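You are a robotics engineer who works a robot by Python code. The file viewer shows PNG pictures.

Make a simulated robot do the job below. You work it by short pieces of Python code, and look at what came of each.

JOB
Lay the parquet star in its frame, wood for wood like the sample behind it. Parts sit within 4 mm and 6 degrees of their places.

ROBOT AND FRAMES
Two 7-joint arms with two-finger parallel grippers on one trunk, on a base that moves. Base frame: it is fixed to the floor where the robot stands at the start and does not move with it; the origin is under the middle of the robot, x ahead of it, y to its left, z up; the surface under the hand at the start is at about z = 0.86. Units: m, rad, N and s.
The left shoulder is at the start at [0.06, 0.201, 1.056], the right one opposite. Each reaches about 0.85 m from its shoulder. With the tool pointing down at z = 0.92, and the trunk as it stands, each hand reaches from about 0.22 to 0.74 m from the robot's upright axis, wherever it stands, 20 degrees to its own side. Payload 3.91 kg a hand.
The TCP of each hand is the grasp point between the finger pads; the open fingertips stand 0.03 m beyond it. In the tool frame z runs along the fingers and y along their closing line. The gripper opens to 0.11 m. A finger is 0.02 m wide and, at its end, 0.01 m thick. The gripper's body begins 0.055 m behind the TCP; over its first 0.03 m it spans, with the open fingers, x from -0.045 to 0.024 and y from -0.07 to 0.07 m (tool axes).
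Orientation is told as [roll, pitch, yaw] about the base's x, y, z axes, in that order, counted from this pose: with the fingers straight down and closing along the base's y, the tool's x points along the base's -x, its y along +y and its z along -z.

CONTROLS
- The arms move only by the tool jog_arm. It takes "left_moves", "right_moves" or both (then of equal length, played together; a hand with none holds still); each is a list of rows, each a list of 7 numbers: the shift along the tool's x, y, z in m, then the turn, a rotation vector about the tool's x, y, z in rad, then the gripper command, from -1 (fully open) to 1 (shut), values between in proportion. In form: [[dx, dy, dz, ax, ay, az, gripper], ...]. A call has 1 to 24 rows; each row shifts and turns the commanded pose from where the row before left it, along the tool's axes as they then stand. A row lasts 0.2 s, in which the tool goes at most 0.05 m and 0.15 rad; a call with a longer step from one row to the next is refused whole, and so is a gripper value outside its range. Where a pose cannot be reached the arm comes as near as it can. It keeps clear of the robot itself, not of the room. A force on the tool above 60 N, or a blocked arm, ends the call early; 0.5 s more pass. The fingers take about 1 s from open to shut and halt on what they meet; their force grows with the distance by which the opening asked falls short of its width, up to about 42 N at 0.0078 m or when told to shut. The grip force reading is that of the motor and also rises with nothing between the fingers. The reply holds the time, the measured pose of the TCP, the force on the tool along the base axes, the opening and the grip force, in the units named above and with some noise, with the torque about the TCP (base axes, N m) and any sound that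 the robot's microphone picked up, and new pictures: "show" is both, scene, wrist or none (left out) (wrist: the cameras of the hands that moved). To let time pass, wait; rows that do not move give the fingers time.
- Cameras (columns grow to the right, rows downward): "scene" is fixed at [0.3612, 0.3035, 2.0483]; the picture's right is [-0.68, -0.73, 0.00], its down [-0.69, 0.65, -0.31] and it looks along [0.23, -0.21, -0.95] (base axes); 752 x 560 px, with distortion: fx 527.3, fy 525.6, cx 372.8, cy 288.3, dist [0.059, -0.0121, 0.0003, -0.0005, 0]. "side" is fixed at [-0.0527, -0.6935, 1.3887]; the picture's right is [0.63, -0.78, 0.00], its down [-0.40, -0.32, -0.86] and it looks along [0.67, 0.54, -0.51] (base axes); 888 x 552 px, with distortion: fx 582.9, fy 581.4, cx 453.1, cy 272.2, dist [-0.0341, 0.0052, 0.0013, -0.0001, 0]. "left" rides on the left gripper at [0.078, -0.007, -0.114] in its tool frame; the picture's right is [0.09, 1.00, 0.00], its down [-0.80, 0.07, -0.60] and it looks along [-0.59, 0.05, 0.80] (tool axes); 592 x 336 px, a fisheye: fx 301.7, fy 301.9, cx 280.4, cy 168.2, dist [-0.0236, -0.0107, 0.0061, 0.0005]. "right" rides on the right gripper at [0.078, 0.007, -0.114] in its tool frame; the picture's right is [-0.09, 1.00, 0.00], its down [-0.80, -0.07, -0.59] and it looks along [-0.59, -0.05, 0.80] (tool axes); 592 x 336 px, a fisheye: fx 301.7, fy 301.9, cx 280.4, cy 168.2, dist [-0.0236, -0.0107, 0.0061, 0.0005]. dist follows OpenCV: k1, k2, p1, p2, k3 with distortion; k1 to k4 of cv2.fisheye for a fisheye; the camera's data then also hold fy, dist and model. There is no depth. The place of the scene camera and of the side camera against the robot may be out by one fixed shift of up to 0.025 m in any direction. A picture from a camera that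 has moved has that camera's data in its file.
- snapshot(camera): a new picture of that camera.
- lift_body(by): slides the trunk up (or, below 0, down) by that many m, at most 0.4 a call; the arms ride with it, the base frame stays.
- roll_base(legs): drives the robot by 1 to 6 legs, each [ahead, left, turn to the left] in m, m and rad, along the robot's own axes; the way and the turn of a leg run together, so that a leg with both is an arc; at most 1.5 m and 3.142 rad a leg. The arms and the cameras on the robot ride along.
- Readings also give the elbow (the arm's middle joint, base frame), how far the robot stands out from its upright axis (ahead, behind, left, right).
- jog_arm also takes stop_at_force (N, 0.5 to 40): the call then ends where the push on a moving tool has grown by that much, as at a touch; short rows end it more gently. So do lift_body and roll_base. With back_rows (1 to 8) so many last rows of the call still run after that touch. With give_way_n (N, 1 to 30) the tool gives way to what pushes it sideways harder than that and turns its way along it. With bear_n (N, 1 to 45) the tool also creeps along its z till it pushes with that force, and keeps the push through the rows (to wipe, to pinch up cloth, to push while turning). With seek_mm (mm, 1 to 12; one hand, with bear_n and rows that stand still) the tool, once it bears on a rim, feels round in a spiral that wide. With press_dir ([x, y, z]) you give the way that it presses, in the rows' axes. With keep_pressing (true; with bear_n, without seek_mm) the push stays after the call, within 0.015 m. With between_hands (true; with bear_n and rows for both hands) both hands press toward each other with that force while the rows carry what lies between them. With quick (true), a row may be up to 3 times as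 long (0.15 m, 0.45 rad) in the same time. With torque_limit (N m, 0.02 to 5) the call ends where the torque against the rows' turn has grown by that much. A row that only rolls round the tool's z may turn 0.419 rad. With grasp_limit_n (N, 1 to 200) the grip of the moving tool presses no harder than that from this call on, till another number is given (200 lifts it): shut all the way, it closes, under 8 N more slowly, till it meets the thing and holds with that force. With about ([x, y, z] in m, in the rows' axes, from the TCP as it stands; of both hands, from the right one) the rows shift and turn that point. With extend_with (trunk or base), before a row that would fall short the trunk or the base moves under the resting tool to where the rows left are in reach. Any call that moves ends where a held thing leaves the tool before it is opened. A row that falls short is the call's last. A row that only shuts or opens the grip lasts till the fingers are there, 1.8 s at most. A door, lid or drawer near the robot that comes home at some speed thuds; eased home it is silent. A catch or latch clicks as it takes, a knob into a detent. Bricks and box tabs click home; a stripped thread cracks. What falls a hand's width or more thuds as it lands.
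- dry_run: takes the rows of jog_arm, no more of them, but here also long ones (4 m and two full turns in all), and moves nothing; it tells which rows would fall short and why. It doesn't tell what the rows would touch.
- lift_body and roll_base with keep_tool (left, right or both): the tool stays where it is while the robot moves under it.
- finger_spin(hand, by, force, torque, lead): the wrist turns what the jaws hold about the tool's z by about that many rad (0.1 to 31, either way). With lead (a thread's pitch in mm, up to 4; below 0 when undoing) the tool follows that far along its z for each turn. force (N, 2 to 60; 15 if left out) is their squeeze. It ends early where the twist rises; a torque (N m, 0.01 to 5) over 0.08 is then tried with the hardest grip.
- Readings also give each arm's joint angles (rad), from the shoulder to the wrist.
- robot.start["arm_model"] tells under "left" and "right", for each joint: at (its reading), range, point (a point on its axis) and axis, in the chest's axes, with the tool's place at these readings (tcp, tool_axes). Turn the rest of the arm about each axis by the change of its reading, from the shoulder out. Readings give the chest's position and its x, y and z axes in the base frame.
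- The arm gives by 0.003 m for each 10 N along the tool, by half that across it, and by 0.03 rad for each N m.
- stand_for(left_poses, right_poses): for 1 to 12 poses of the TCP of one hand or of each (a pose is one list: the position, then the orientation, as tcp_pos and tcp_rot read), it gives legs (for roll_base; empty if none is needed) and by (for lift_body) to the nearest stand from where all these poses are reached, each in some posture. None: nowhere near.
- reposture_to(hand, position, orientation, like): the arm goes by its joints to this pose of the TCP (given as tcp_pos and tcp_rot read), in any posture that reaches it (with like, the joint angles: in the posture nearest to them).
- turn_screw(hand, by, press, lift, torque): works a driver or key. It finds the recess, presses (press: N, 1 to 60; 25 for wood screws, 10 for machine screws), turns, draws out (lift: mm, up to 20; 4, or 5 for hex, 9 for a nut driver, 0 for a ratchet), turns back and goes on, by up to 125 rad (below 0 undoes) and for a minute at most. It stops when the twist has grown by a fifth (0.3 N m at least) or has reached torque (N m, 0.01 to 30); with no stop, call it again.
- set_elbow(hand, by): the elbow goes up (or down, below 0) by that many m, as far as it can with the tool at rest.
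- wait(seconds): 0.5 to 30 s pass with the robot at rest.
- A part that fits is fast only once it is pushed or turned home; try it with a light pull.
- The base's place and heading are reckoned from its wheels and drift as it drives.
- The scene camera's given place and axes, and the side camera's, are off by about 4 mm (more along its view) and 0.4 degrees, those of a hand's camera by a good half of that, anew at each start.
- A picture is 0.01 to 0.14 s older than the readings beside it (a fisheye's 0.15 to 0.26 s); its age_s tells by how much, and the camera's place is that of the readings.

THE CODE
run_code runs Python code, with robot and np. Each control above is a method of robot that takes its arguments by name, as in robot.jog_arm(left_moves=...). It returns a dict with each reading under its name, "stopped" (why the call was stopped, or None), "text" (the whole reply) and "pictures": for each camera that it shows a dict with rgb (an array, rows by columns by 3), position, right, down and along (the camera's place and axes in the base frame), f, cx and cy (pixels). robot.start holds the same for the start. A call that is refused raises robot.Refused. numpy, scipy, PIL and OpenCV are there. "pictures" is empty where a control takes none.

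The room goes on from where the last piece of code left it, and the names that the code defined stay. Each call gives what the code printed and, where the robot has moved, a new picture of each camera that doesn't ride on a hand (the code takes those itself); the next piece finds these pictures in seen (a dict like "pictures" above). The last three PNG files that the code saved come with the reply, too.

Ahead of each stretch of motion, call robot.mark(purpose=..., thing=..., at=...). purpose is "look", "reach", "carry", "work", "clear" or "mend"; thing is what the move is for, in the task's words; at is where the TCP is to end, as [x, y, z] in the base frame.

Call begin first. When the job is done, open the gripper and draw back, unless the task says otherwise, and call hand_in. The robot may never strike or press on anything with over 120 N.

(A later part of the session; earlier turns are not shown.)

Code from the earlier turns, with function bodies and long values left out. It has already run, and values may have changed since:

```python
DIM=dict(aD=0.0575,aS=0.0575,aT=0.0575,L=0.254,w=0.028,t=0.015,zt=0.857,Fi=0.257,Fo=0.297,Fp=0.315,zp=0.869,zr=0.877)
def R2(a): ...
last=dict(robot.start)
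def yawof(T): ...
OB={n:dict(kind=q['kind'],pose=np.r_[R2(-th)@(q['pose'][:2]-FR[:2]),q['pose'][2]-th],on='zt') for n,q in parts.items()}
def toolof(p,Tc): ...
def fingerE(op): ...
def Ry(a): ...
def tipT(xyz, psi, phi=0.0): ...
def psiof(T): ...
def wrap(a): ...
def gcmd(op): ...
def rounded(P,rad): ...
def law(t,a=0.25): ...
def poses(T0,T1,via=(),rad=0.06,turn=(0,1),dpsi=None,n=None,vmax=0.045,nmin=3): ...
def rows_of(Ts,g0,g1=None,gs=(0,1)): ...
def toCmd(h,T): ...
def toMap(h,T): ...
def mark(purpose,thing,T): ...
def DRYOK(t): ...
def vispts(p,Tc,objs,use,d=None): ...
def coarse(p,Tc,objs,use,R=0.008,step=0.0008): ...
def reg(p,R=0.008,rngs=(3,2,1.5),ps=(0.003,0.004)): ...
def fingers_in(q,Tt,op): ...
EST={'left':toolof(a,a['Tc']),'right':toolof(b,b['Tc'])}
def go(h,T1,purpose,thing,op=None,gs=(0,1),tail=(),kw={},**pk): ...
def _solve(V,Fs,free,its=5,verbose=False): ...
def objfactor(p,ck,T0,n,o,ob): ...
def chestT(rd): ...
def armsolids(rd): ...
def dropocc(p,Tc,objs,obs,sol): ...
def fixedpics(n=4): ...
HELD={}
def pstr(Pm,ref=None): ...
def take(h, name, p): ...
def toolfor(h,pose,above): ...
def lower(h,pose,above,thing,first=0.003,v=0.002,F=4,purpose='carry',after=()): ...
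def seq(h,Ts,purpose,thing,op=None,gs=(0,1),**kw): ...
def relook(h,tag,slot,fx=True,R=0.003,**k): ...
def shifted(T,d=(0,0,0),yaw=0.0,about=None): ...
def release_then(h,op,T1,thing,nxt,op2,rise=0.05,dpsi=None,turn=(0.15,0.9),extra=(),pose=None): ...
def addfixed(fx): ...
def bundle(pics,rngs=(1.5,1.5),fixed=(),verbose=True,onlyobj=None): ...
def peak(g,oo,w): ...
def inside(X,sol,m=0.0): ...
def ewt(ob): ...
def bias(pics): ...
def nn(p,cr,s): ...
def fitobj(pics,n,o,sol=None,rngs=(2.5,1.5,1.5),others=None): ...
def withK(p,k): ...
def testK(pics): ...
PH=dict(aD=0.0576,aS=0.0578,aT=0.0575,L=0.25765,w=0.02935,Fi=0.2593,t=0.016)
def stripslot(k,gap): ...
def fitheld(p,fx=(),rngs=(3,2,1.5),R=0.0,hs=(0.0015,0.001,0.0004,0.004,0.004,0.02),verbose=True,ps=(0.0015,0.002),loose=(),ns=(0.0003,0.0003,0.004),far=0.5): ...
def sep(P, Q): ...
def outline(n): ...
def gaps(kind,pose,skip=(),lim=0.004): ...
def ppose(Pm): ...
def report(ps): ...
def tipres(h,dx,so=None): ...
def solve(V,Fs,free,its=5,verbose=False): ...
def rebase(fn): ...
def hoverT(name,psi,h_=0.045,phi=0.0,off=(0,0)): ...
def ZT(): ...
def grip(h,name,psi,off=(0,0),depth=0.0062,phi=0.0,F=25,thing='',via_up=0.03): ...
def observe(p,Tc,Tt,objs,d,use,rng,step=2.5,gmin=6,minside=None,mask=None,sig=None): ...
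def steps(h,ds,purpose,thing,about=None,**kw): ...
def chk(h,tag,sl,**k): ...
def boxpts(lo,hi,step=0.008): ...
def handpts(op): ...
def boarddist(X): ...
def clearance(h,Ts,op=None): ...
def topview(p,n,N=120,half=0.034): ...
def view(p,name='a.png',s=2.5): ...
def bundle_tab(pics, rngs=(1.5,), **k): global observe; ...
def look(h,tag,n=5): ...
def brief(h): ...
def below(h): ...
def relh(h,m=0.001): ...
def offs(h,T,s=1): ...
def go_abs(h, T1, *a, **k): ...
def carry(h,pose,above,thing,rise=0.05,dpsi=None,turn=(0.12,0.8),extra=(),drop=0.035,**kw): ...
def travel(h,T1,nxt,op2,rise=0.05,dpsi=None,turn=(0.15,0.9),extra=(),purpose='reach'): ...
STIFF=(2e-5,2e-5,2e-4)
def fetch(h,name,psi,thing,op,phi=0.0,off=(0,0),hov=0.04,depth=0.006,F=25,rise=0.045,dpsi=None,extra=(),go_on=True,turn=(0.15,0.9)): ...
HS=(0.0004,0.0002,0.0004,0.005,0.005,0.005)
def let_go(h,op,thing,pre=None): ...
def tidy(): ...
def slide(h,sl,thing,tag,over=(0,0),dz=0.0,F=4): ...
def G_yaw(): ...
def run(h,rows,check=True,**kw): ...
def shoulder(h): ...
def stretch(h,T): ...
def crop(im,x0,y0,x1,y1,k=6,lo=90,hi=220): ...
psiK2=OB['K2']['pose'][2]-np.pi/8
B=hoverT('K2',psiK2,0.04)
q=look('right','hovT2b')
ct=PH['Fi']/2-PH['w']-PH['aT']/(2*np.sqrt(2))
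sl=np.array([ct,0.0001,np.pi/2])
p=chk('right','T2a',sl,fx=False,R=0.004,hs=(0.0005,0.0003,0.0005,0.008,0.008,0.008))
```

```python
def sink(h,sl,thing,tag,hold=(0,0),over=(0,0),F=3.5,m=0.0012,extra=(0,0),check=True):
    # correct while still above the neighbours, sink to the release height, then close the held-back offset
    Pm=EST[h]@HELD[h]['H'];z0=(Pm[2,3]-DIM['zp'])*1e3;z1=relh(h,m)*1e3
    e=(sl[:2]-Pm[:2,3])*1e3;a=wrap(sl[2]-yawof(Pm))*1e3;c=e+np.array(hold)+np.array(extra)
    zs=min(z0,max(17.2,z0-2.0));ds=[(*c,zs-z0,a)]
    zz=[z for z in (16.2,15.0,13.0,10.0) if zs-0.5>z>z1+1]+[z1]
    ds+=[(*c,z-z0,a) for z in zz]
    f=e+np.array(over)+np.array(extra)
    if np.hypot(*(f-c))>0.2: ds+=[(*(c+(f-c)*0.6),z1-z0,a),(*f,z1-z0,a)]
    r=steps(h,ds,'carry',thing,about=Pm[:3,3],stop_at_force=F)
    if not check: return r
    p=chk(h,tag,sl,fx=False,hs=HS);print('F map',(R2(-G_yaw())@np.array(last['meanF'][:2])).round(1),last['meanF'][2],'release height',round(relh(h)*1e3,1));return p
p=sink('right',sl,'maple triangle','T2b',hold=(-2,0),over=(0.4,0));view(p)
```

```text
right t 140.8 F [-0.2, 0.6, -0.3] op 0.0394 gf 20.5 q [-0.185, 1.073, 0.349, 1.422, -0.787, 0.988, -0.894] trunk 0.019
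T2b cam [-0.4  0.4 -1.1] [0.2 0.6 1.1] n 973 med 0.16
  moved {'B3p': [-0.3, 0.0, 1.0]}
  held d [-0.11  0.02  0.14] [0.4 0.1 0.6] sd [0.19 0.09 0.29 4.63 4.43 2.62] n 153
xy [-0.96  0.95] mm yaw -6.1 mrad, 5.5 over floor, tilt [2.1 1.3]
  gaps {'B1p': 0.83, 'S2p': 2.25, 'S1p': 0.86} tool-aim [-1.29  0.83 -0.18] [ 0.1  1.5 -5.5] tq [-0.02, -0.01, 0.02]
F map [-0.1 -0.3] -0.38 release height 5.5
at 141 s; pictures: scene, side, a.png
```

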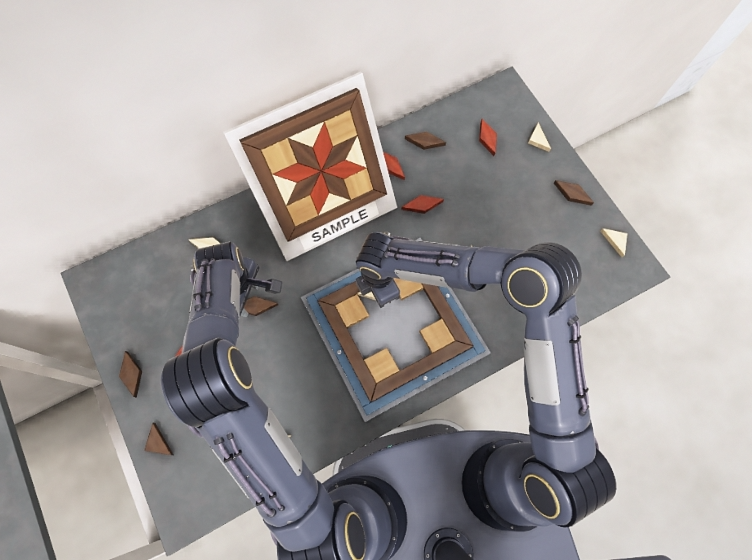

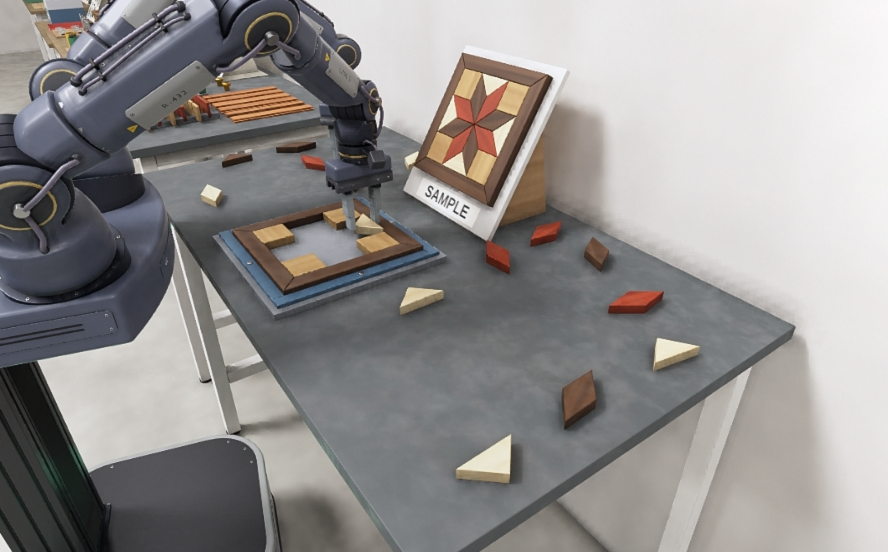

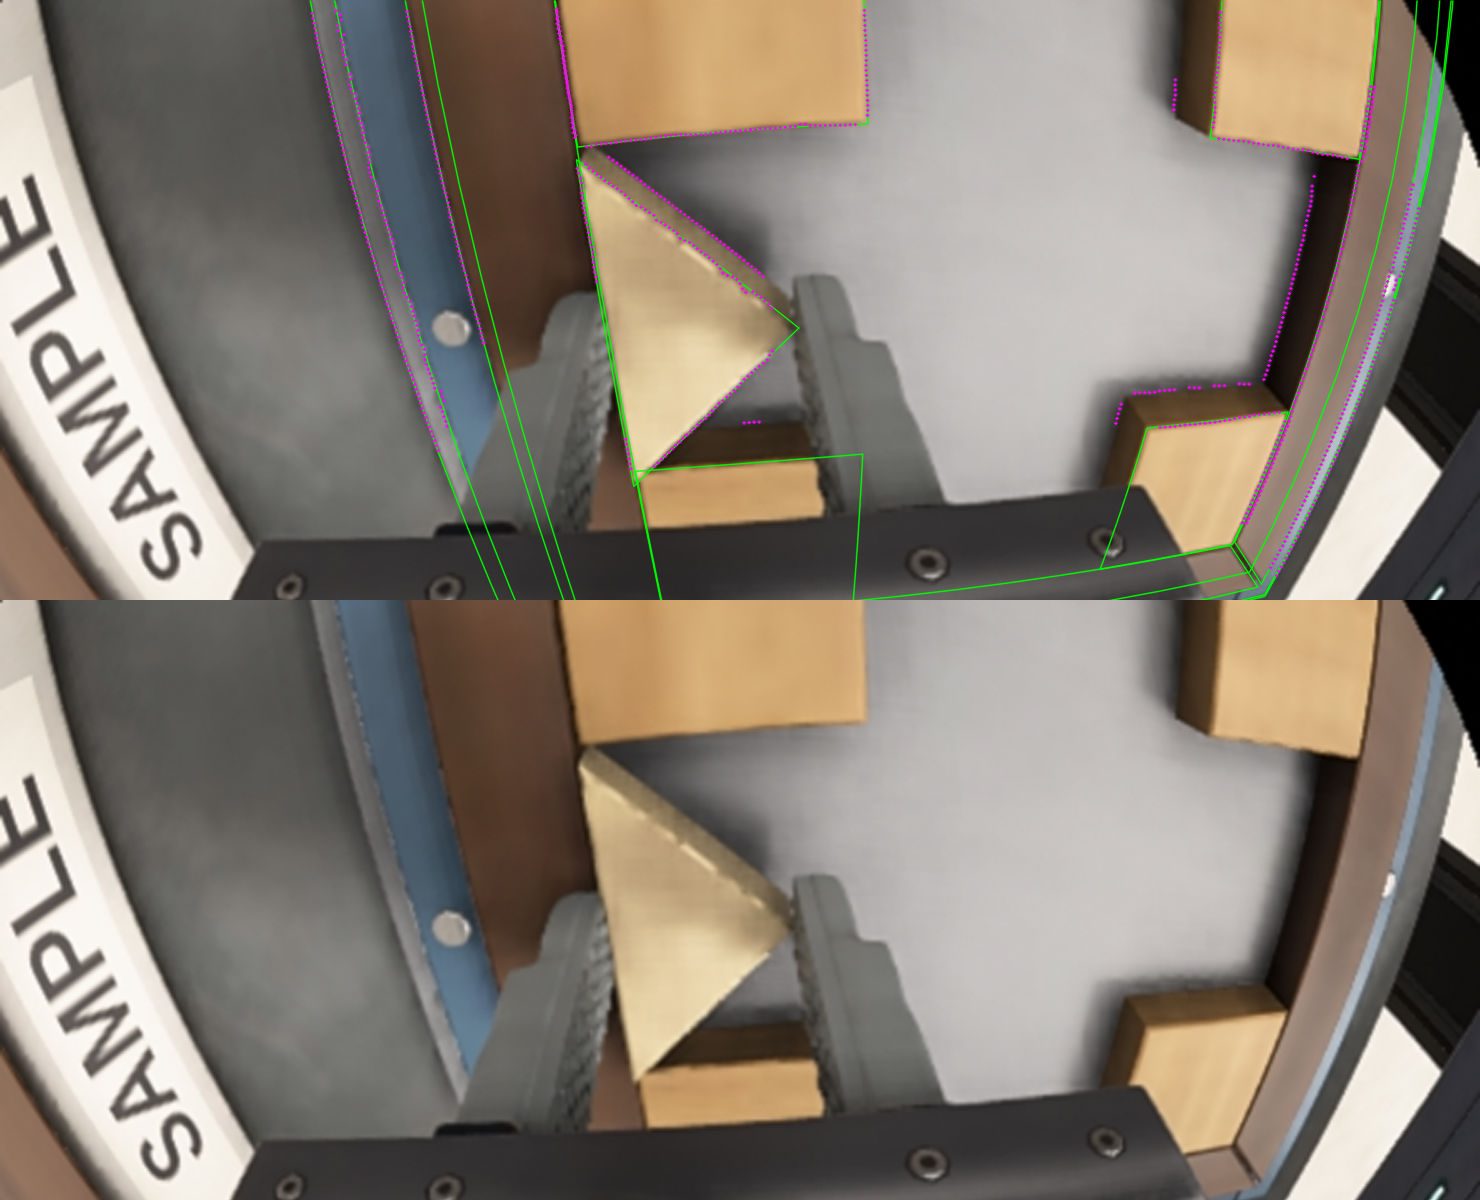

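```python
p=slide('right',sl,'maple triangle','T2c',over=(0.4,-0.3))
Pm=EST['right']@HELD['right']['H']
if np.abs(Pm[:2,3]-sl[:2]).max()<0.0006: p=let_go('right',0.049,'maple triangle')
view(p)
```

```text
right t 142.1 F [-1.4, 1.2, -0.5] op 0.0394 gf 20.6 q [-0.182, 1.077, 0.351, 1.417, -0.787, 0.993, -0.908] trunk 0.019
T2c cam [-0.9  1.1 -0.1] [-0.4  1.   0.7] n 967 med 0.15
  moved {'B3p': [-0.2, 0.0, 0.9], 'S4p': [-0.1, 0.1, 0.3], 'S1p': [0.0, -0.1, 0.0]}
  held d [-0.04 -0.02  0.08] [ 0.2 -0.4 -0.4] sd [0.19 0.09 0.29 4.63 4.43 2.62] n 150
xy [-0.29 -0.11] mm yaw 3.4 mrad, 5.0 over floor, tilt [ 5.2 -0.4]
  gaps {'B1p': 0.29, 'S2p': 1.38, 'S1p': 1.58} tool-aim [-0.57  0.1  -0.49] [1.3 3.3 3. ] tq [0.01, 0.07, 0.0]
F map [-2.1  1. ] -0.17
right t 143.3 F [1.0, -0.1, 0.2] op 0.0492 gf 0.1 q [-0.182, 1.075, 0.351, 1.415, -0.785, 0.995, -0.908] trunk 0.019
relT2p cam [0.1 0.  0.4] [-1.1  1.6  0.3] n 1062 med 0.16
  moved {'B3p': [-0.1, 0.0, 0.3], 'S4p': [-0.1, 0.1, 0.7], 'S1p': [0.0, -0.3, 0.3], 'T2p': [-0.6, 0.6, -15.4]}
T2p at [  79.06    0.64 1558.84] {'B1p': 0.49, 'S2p': 1.62, 'S1p': 1.0}
at 144 s; pictures: scene, side, a.png
```

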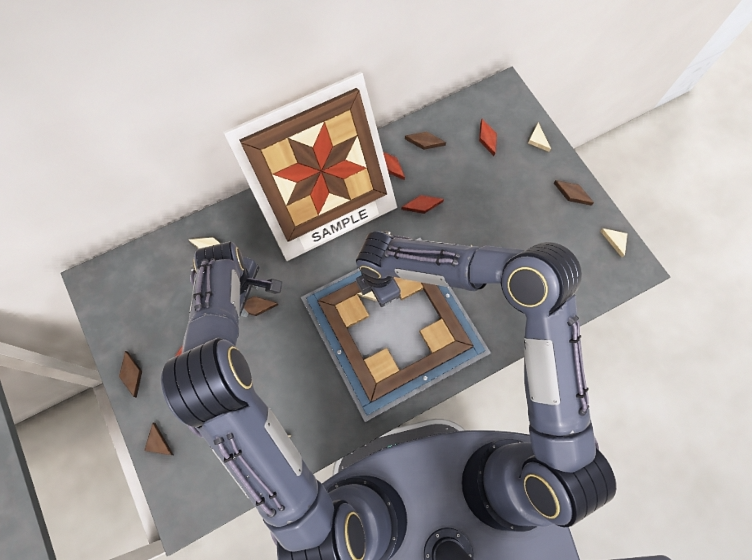

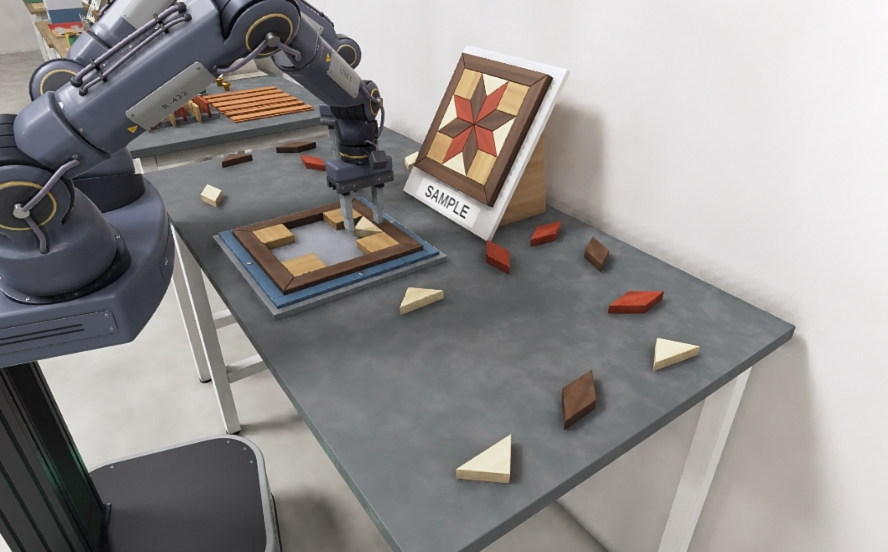

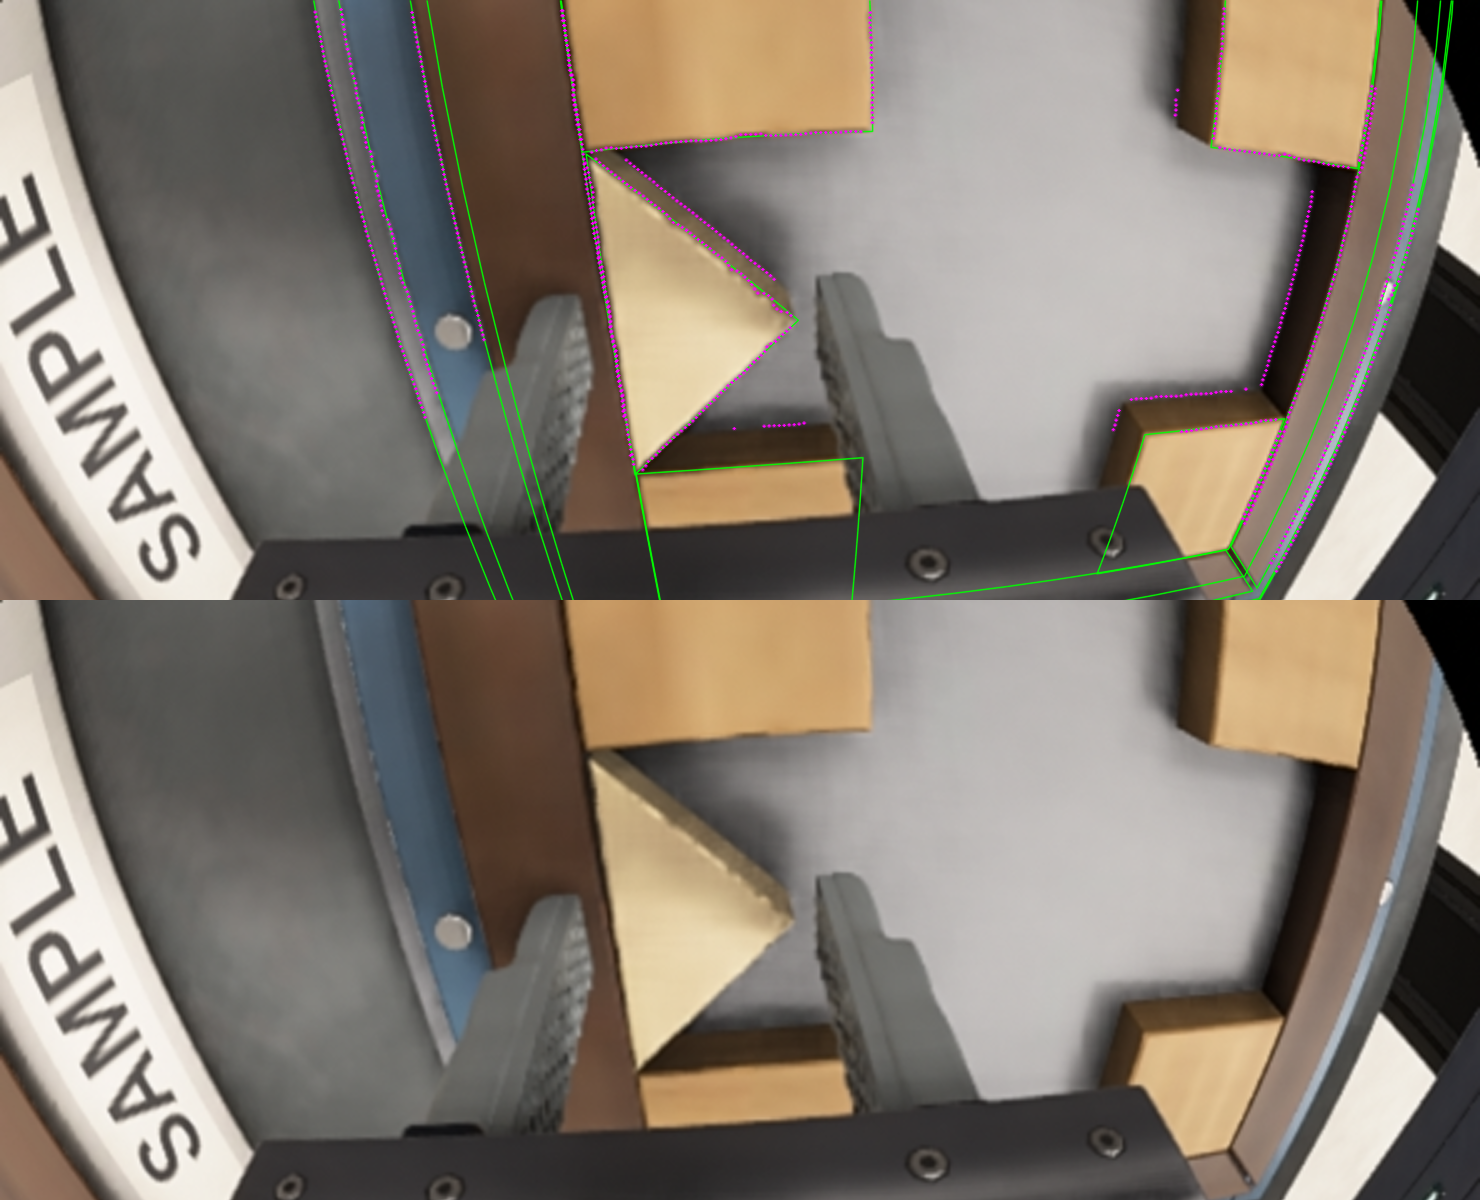

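```python
tidy()
p=fetch('right','T1',OB['T1']['pose'][2],'maple triangle',0.056,depth=0.0052,F=20,rise=0.04)
if 'right' in HELD and abs(last['right_opening']-0.0394)<0.001 and 0.0095<below('right')<0.0128:
    xm=(OB['S2p']['pose'][0]+OB['S3p']['pose'][0])/2;print(xm)
    sl=np.array([0.0,-ct,0.0])
    carry('right',sl+[0,0.003,0],0.0205,'maple triangle',rise=0.05,drop=0.022)
    p=chk('right','T1a',sl,fx=False,R=0.004,hs=(0.0005,0.0003,0.0005,0.008,0.008,0.008))
view(p)
```

```text
right t 148.3 F [-0.1, 0.2, -0.4] op 0.0554 gf 0.0 q [0.059, 0.78, 0.012, 1.503, -0.464, 0.895, -0.019] trunk 0.019
hovT1 cam [ 1.1  0.6 -1.5] [-4.  -1.   0.4] n 1051 med 0.31
  moved {'T1': [0.1, 0.3, -0.7]}
right t 151.3 F [0.1, -0.6, 0.0] op 0.0397 gf 20.5 q [0.082, 0.866, 0.009, 1.51, -0.508, 0.805, 0.017] trunk 0.019
gripT1 cam [-0.1  0.1 -0.1] [-0.3 -0.7 -0.3] n 951 med 0.22
  held d [0.39 0.09 0.72] [0.2 0.5 1.9] sd [0.22 0.09 0.35 2.97 2.91 3.33] n 156
tool-aim [-0.3  0.7 -0.6] moved by the grip: xy [0.78 1.32] mm yaw -10.9 mrad, -12.0 over floor, tilt [-0.2  0.5] tip in part [-0.99 -0.8  10.93] op 0.0397
-0.00027976873788031903
right t 153.8 F [-0.1, 0.1, -0.5] op 0.0397 gf 19.9 q [-0.271, 0.785, -0.009, 1.801, -0.522, 0.723, 0.421] trunk 0.019
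T1a cam [-1.8  0.8 -0.9] [-0.4 -2.2 -1.6] n 1154 med 0.17
  moved {'B4p': [0.0, -0.2, 0.6], 'B2p': [-0.0, 0.2, -2.1], 'S2p': [-0.2, -0.0, -0.2], 'S4p': [0.5, -0.0, -1.1], 'S3p': [0.2, -0.1, 0.7], 'S1p': [-0.1, 0.2, 0.2]}
  held d [-0.22 -0.04  0.36] [ 0.8  1.4 -1. ] sd [0.23 0.12 0.34 7.09 6.41 3.05] n 158
xy [-1.8  1. ] mm yaw 0.7 mrad, 19.3 over floor, tilt [4. 2.]
  gaps {'B4p': 0.9, 'S2p': 2.98, 'S3p': -0.1} tool-aim [-1.92 -1.91 -0.81] [-1.2  2.6 -0.3] tq [0.0, -0.02, -0.02]
at 154 s; pictures: scene, side, a.png
```

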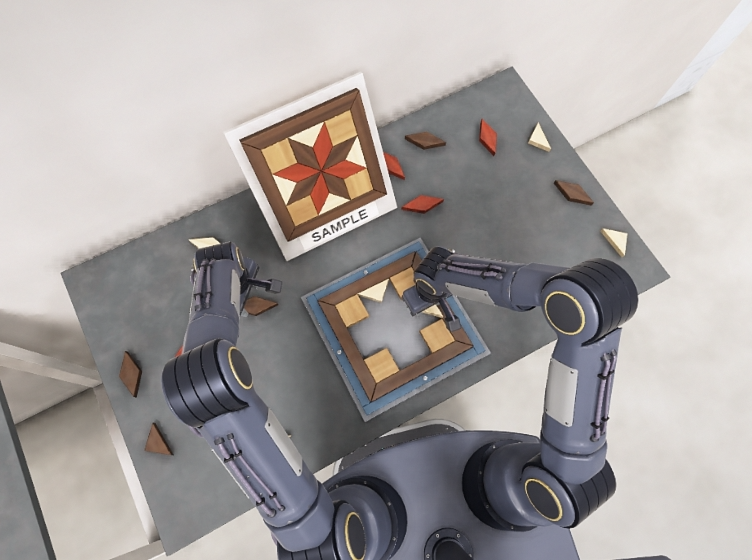

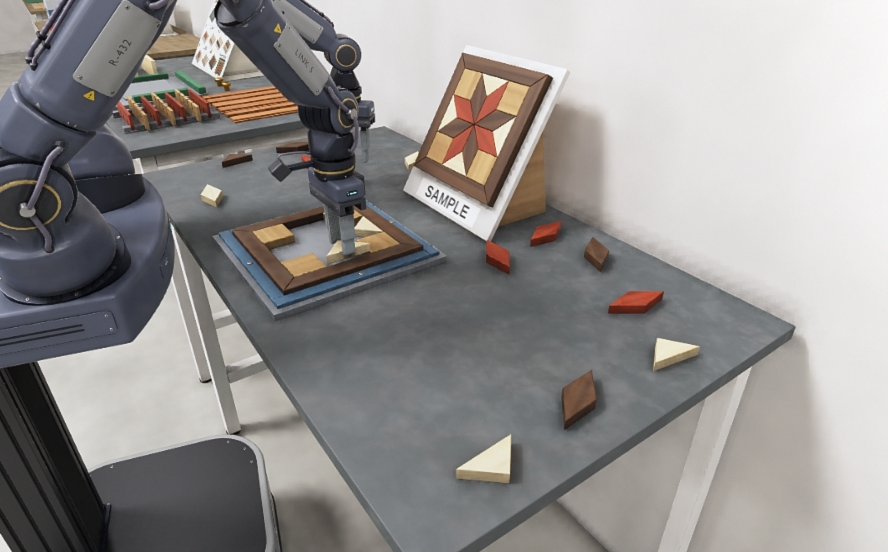

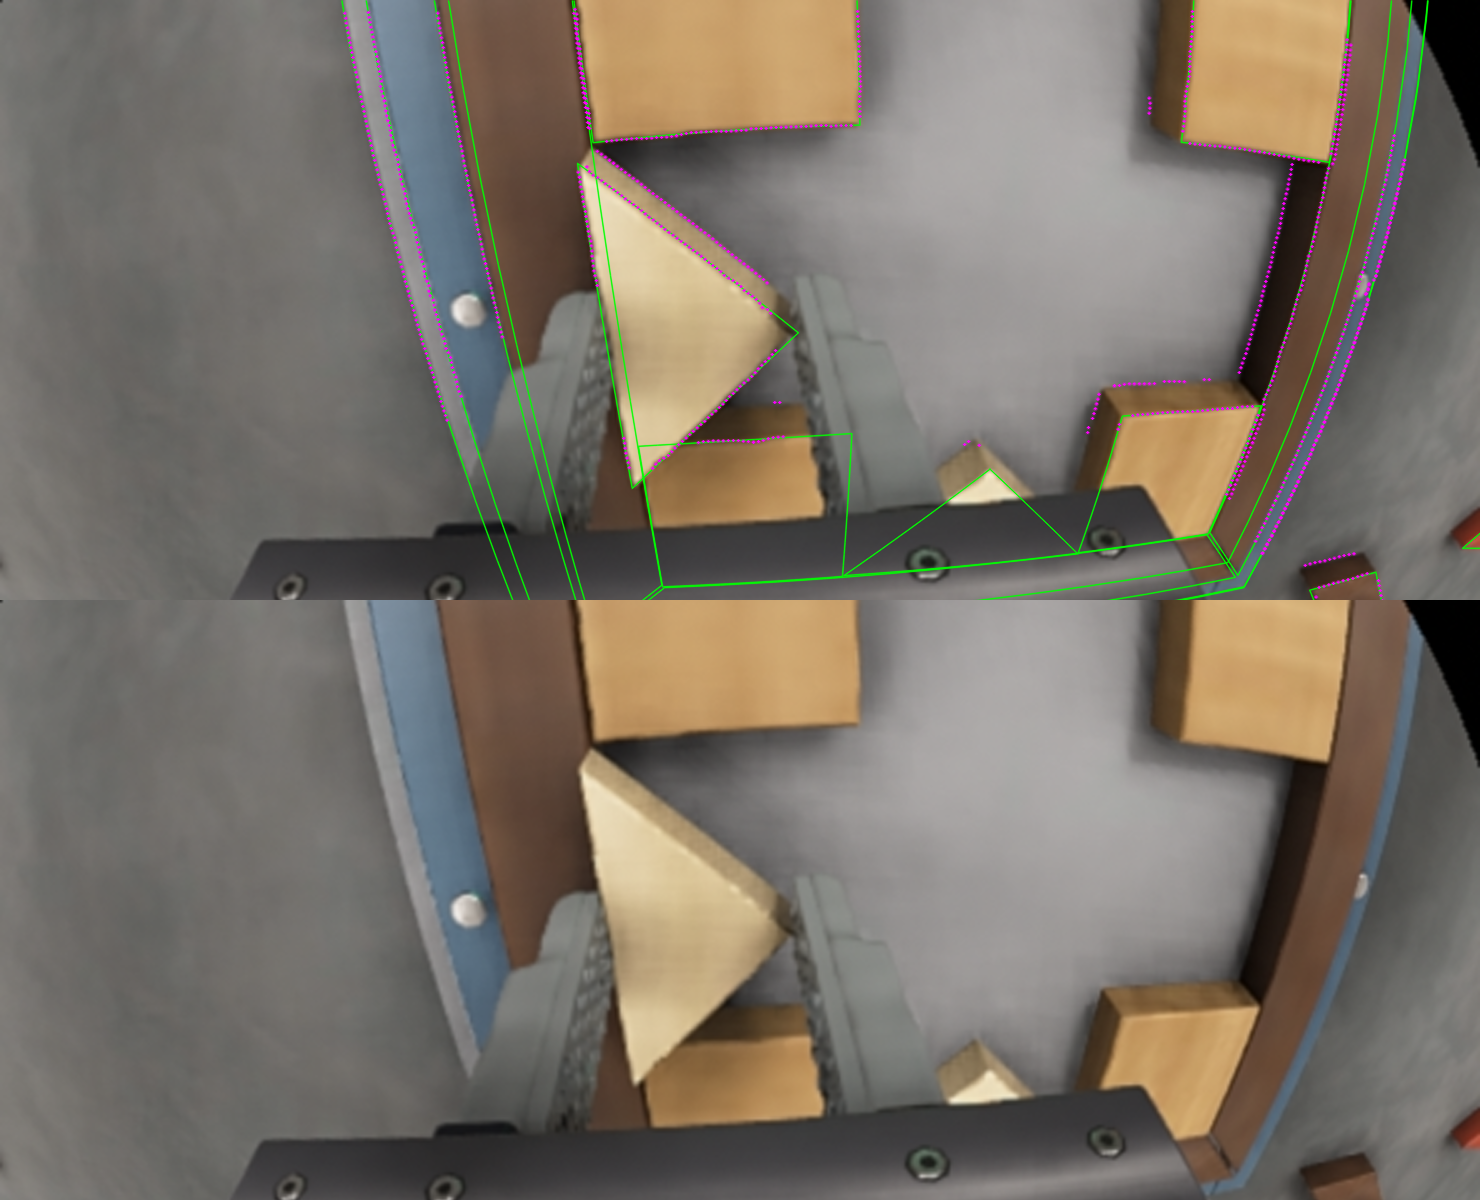

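```python
sl=np.array([-0.0001,-ct,0.0])
p=sink('right',sl,'maple triangle','T1b',hold=(0,1.5),over=(0,1.5))
```

```text
right t 155.9 F [-0.2, -0.3, -0.8] op 0.0397 gf 20.4 q [-0.271, 0.822, -0.019, 1.792, -0.531, 0.693, 0.428] trunk 0.019
T1b cam [-0.8 -0.3 -1.1] [-2.6 -1.8 -2.6] n 1049 med 0.18
  moved {'S4p': [0.2, -0.1, -1.5], 'S1p': [-0.0, 0.2, 0.0]}
  held d [-0.03  0.02  0.13] [ 1.2 -1.  -1.1] sd [0.19 0.09 0.29 4.62 4.42 2.6 ] n 154
xy [0.7  2.68] mm yaw 1.7 mrad, 5.3 over floor, tilt [2.9 3.2]
  gaps {'B4p': 2.57, 'S2p': 0.53, 'S3p': 2.25} tool-aim [ 0.66  1.16 -0.57] [-0.  -0.1  0.6] tq [0.0, -0.02, 0.0]
F map [0.2 0.2] -0.21 release height 5.6
at 156 s; pictures: scene, side
```

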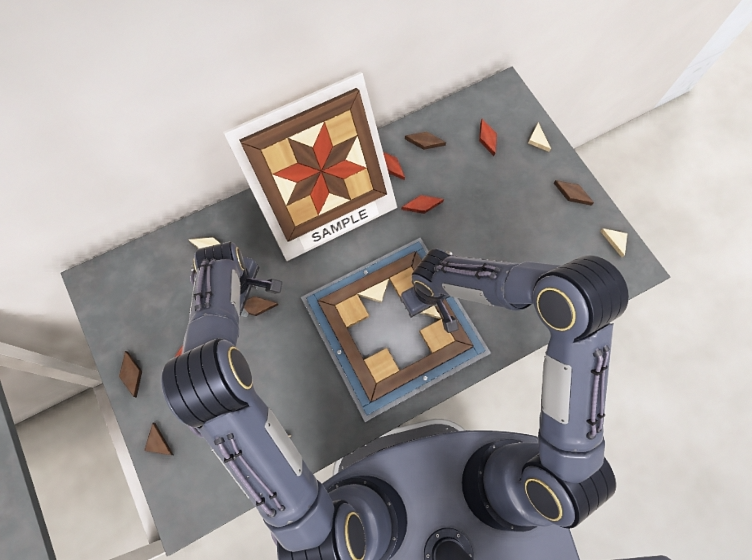

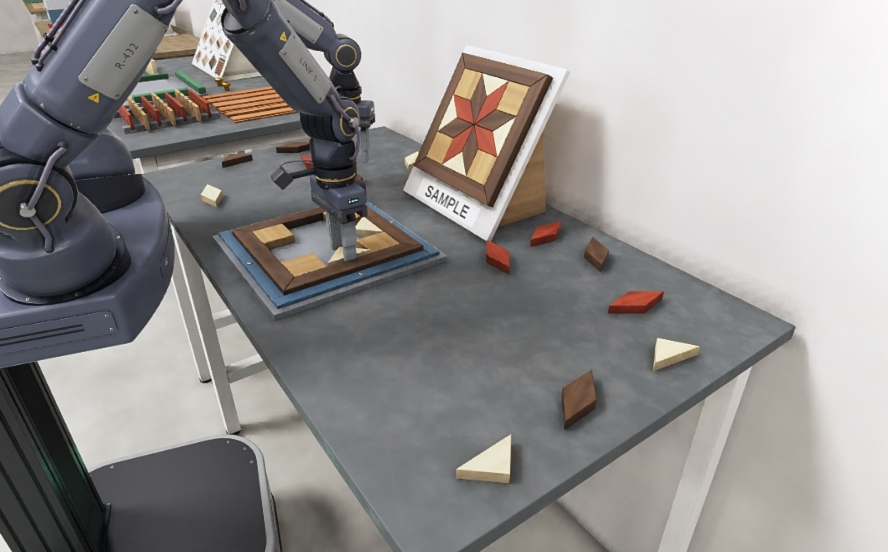

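```python
p=slide('right',sl,'maple triangle','T1c',over=(-0.1,-0.6))
Pm=EST['right']@HELD['right']['H']
if np.abs(Pm[:2,3]-sl[:2]).max()<0.0007: p=let_go('right',0.049,'maple triangle')
view(p)
```

```text
right t 157.2 F [0.8, 1.6, 0.4] op 0.0397 gf 20.2 q [-0.264, 0.817, -0.019, 1.794, -0.531, 0.689, 0.422] trunk 0.019
T1c cam [-1.7  0.1 -2.2] [-0.7 -1.1 -0.8] n 1049 med 0.17
  held d [-0.09  0.02  0.14] [ 0.7 -0.6  0.3] sd [0.19 0.09 0.29 4.62 4.42 2.59] n 153
xy [0.48 0.36] mm yaw -1.4 mrad, 5.1 over floor, tilt [1.7 1. ]
  gaps {'B4p': 0.29, 'S2p': 0.84, 'S3p': 1.9} tool-aim [ 0.46  0.83 -0.04] [ 2.9 -0.6 -1. ] tq [0.07, -0.03, -0.09]
F map [0.8 1.9] 0.4
right t 158.5 F [0.2, -0.6, 0.6] op 0.0492 gf 0.0 q [-0.267, 0.813, -0.024, 1.803, -0.536, 0.681, 0.428] trunk 0.019
relT1p cam [-1.  -0.7 -0.5] [-4.8 -6.  -0.3] n 1130 med 0.22
  moved {'B4p': [-0.0, -0.0, -6.8], 'S4p': [0.2, 0.1, -0.9], 'S3p': [0.2, 0.1, -0.5], 'S1p': [0.1, 0.0, 0.2], 'T1p': [-0.7, 0.3, 1.2]}
T1p at [ -0.34 -79.35  -0.14] {'B4p': 0.34, 'S2p': 1.63, 'S3p': 1.04}
at 159 s; pictures: scene, side, a.png
```

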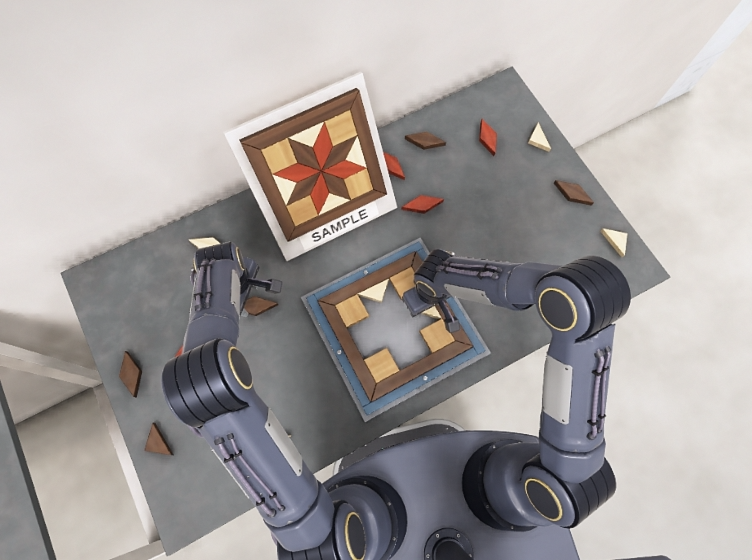

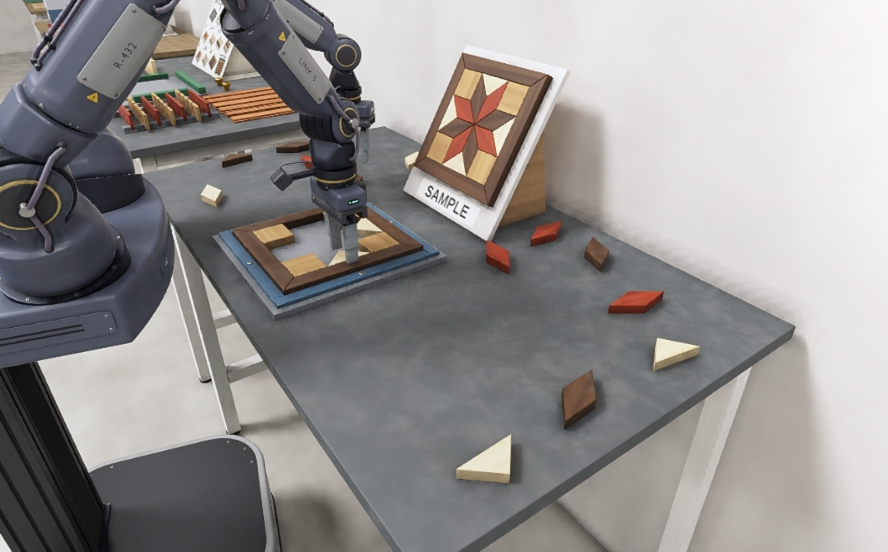

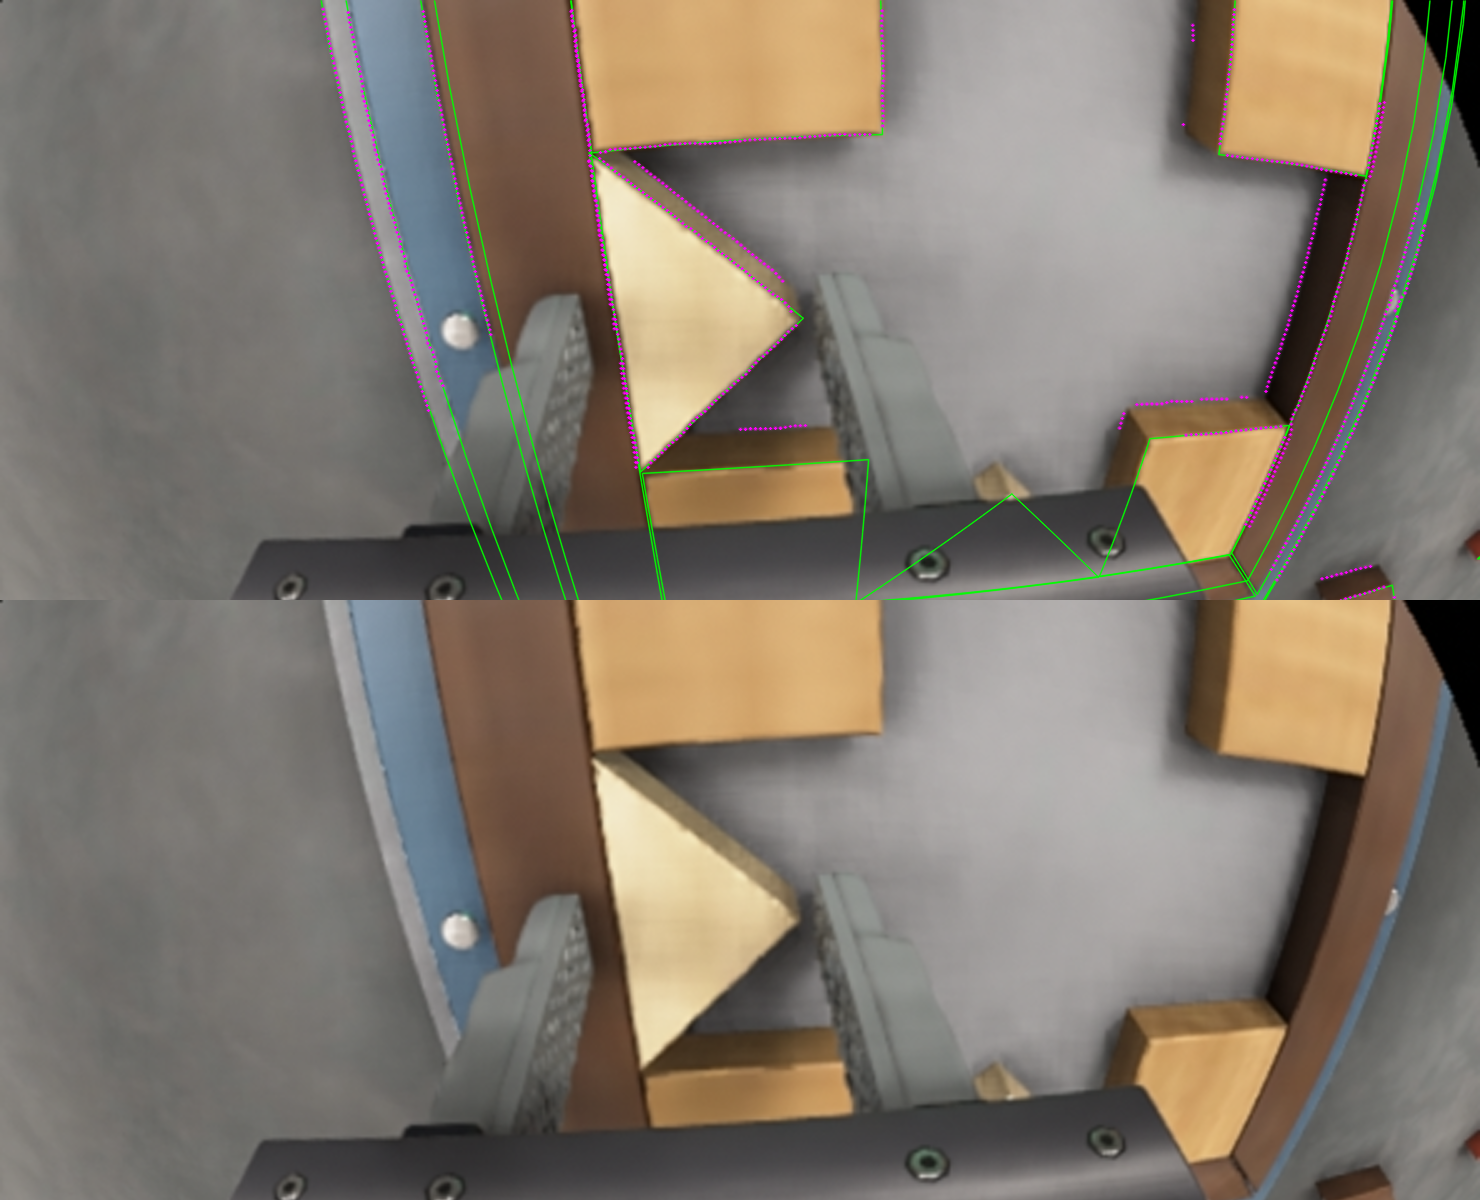

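```python
tidy();OB['B4p']['pose'][2]=0.0;print(OB['T3']['pose'],stretch('right',hoverT('T3',0.05,0.04)))
p=fetch('right','T3',wrap(OB['T3']['pose'][2]+np.pi),'maple triangle',0.056,depth=0.0052,F=20,rise=0.04)
if 'right' in HELD and abs(last['right_opening']-0.0394)<0.001 and 0.0095<below('right')<0.0128:
    xm=(OB['S1p']['pose'][0]+OB['S4p']['pose'][0])/2;print(xm)
    sl=np.array([0.0,ct,np.pi])
    carry('right',sl+[0,-0.003,0],0.0205,'maple triangle',rise=0.055,drop=0.022)
    p=chk('right','T3a',sl,fx=False,R=0.004,hs=(0.0005,0.0003,0.0005,0.008,0.008,0.008))
view(p)
```

```text
[-0.06564274 -0.57272456  3.19827429] 0.5986530220495859
right t 163.3 F [-0.1, -0.4, -1.0] op 0.0556 gf 0.0 q [0.693, 0.909, 0.07, 0.826, -0.354, 1.206, -0.873] trunk 0.019
hovT3 cam [-1.1 -0.1  0.3] [-2.   1.5  0.6] n 314 med 0.16
  moved {'T3': [0.4, 0.2, 1.2]}
right t 166.6 F [0.8, 0.0, 0.9] op 0.0394 gf 20.1 q [0.709, 0.983, 0.063, 0.829, -0.356, 1.129, -0.871] trunk 0.019
gripT3 cam [-0.1  0.1 -0. ] [0.  0.3 0.4] n 193 med 0.19
  held d [-0.03 -0.02 -0.06] [-0.4 -0.6  0.5] sd [0.21 0.11 0.37 2.98 2.92 3.86] n 157
tool-aim [0.  0.1 0.1] moved by the grip: xy [-0.05  0.46] mm yaw -1.0 mrad, -11.2 over floor, tilt [-0.3 -0.4] tip in part [-0.06  0.33 10.86] op 0.0394
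0.0002594648913262637
right t 173.0 F [-0.4, 0.0, -0.4] op 0.0394 gf 20.4 q [-0.564, 0.953, 0.059, 1.681, -0.485, 0.775, 0.742] trunk 0.019
T3a cam [-0.3  0.9 -0.6] [ 0.   0.9 -0.1] n 1316 med 0.18
  moved {'B4p': [0.0, -0.2, 1.3], 'B3p': [0.4, 0.0, 3.8], 'B2p': [-0.0, -0.3, 0.5], 'S2p': [-0.1, -0.2, 1.8], 'S4p': [-0.4, -0.1, -0.7], 'S3p': [-0.1, 0.1, 0.4], 'T1p': [0.2, 0.1, 0.6]}
  held d [-0.06  0.09 -0.  ] [-2.2 -4.4  0. ] sd [0.22 0.14 0.35 7.01 6.58 3.54] n 153
xy [-2.09 -3.88] mm yaw -2.3 mrad, 20.0 over floor, tilt [-3.7 -4.4]
  gaps {'B2p': 3.94, 'S4p': -0.51, 'S1p': 3.47} tool-aim [-2.12 -1.06 -0.5 ] [ 2.2  0.7 -2.2] tq [0.03, 0.0, -0.04]
at 174 s; pictures: scene, side, a.png
```

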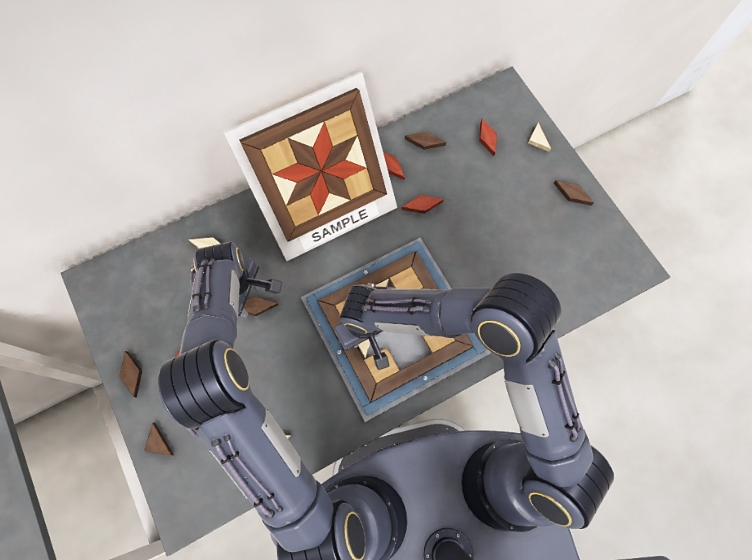

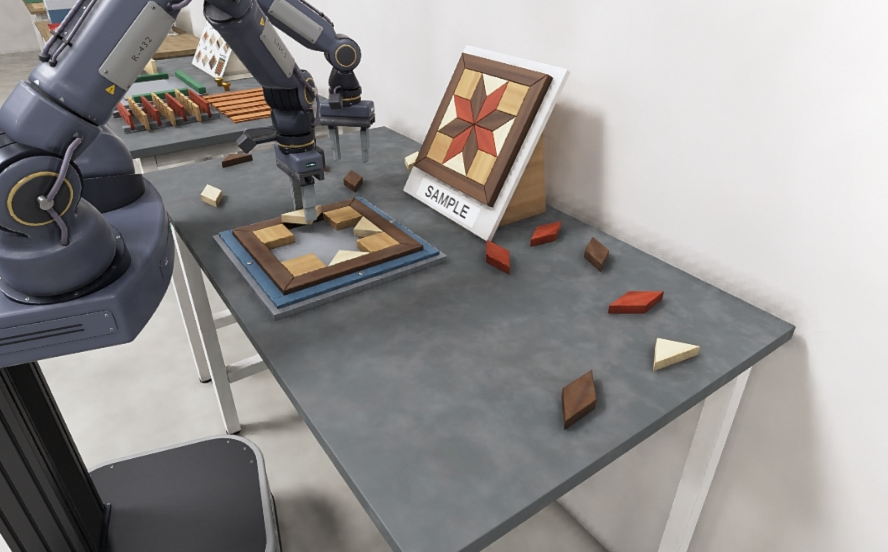

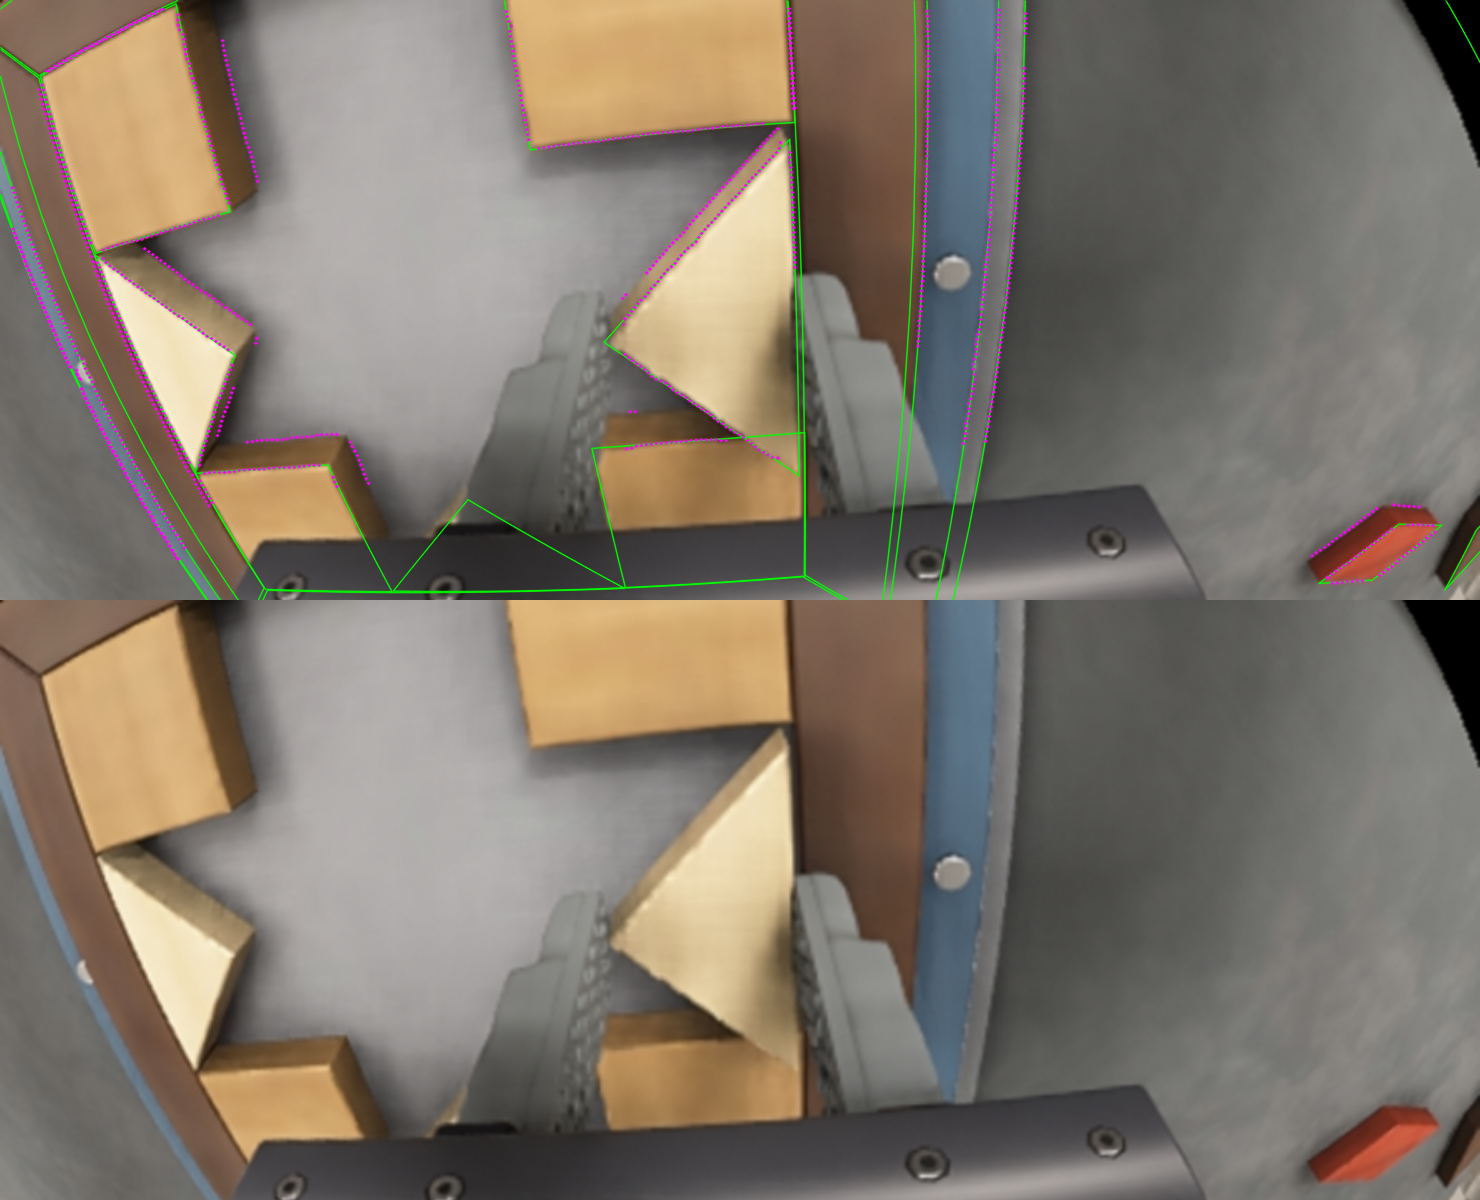

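```python
p=sink('right',sl,'maple triangle','T3b',hold=(0,-2.0),over=(0,0.6),extra=(-0.3,0))
Pm=EST['right']@HELD['right']['H']
if np.abs(Pm[:2,3]-sl[:2]).max()<0.0007 and Pm[2,3]-DIM['zp']<0.008: p=let_go('right',0.049,'maple triangle')
view(p)
```

```text
STOPPED stopped in row 8 (right hand): the force on the tool changed by as much as was asked; the commanded pose now lies on the row's line, as far along as the tool got
right t 175.9 F [0.0, -0.5, -0.4] op 0.0394 gf 19.8 q [-0.571, 0.995, 0.049, 1.662, -0.492, 0.756, 0.75] trunk 0.018
T3b cam [-0.9  0.4  0.9] [-0.2 -0.4 -1.3] n 1167 med 0.16
  moved {'B4p': [0.0, -0.2, 2.3], 'B3p': [0.2, 0.0, 1.1]}
  held d [-0.04 -0.    0.04] [-1.2 -1.3 -0.8] sd [0.18 0.1  0.3  4.58 4.5  2.92] n 138
xy [ 0.83 -0.23] mm yaw 0.5 mrad, 5.6 over floor, tilt [-4.8 -1.2]
  gaps {'B2p': 0.25, 'S4p': 2.48, 'S1p': 0.57} tool-aim [ 1.1  -0.65 -0.8 ] [-4.4  0.1 -0.3] tq [-0.04, 0.0, 0.05]
F map [ 0.3 -1. ] -0.42 release height 6.2
at 176 s; pictures: scene, side, a.png
```

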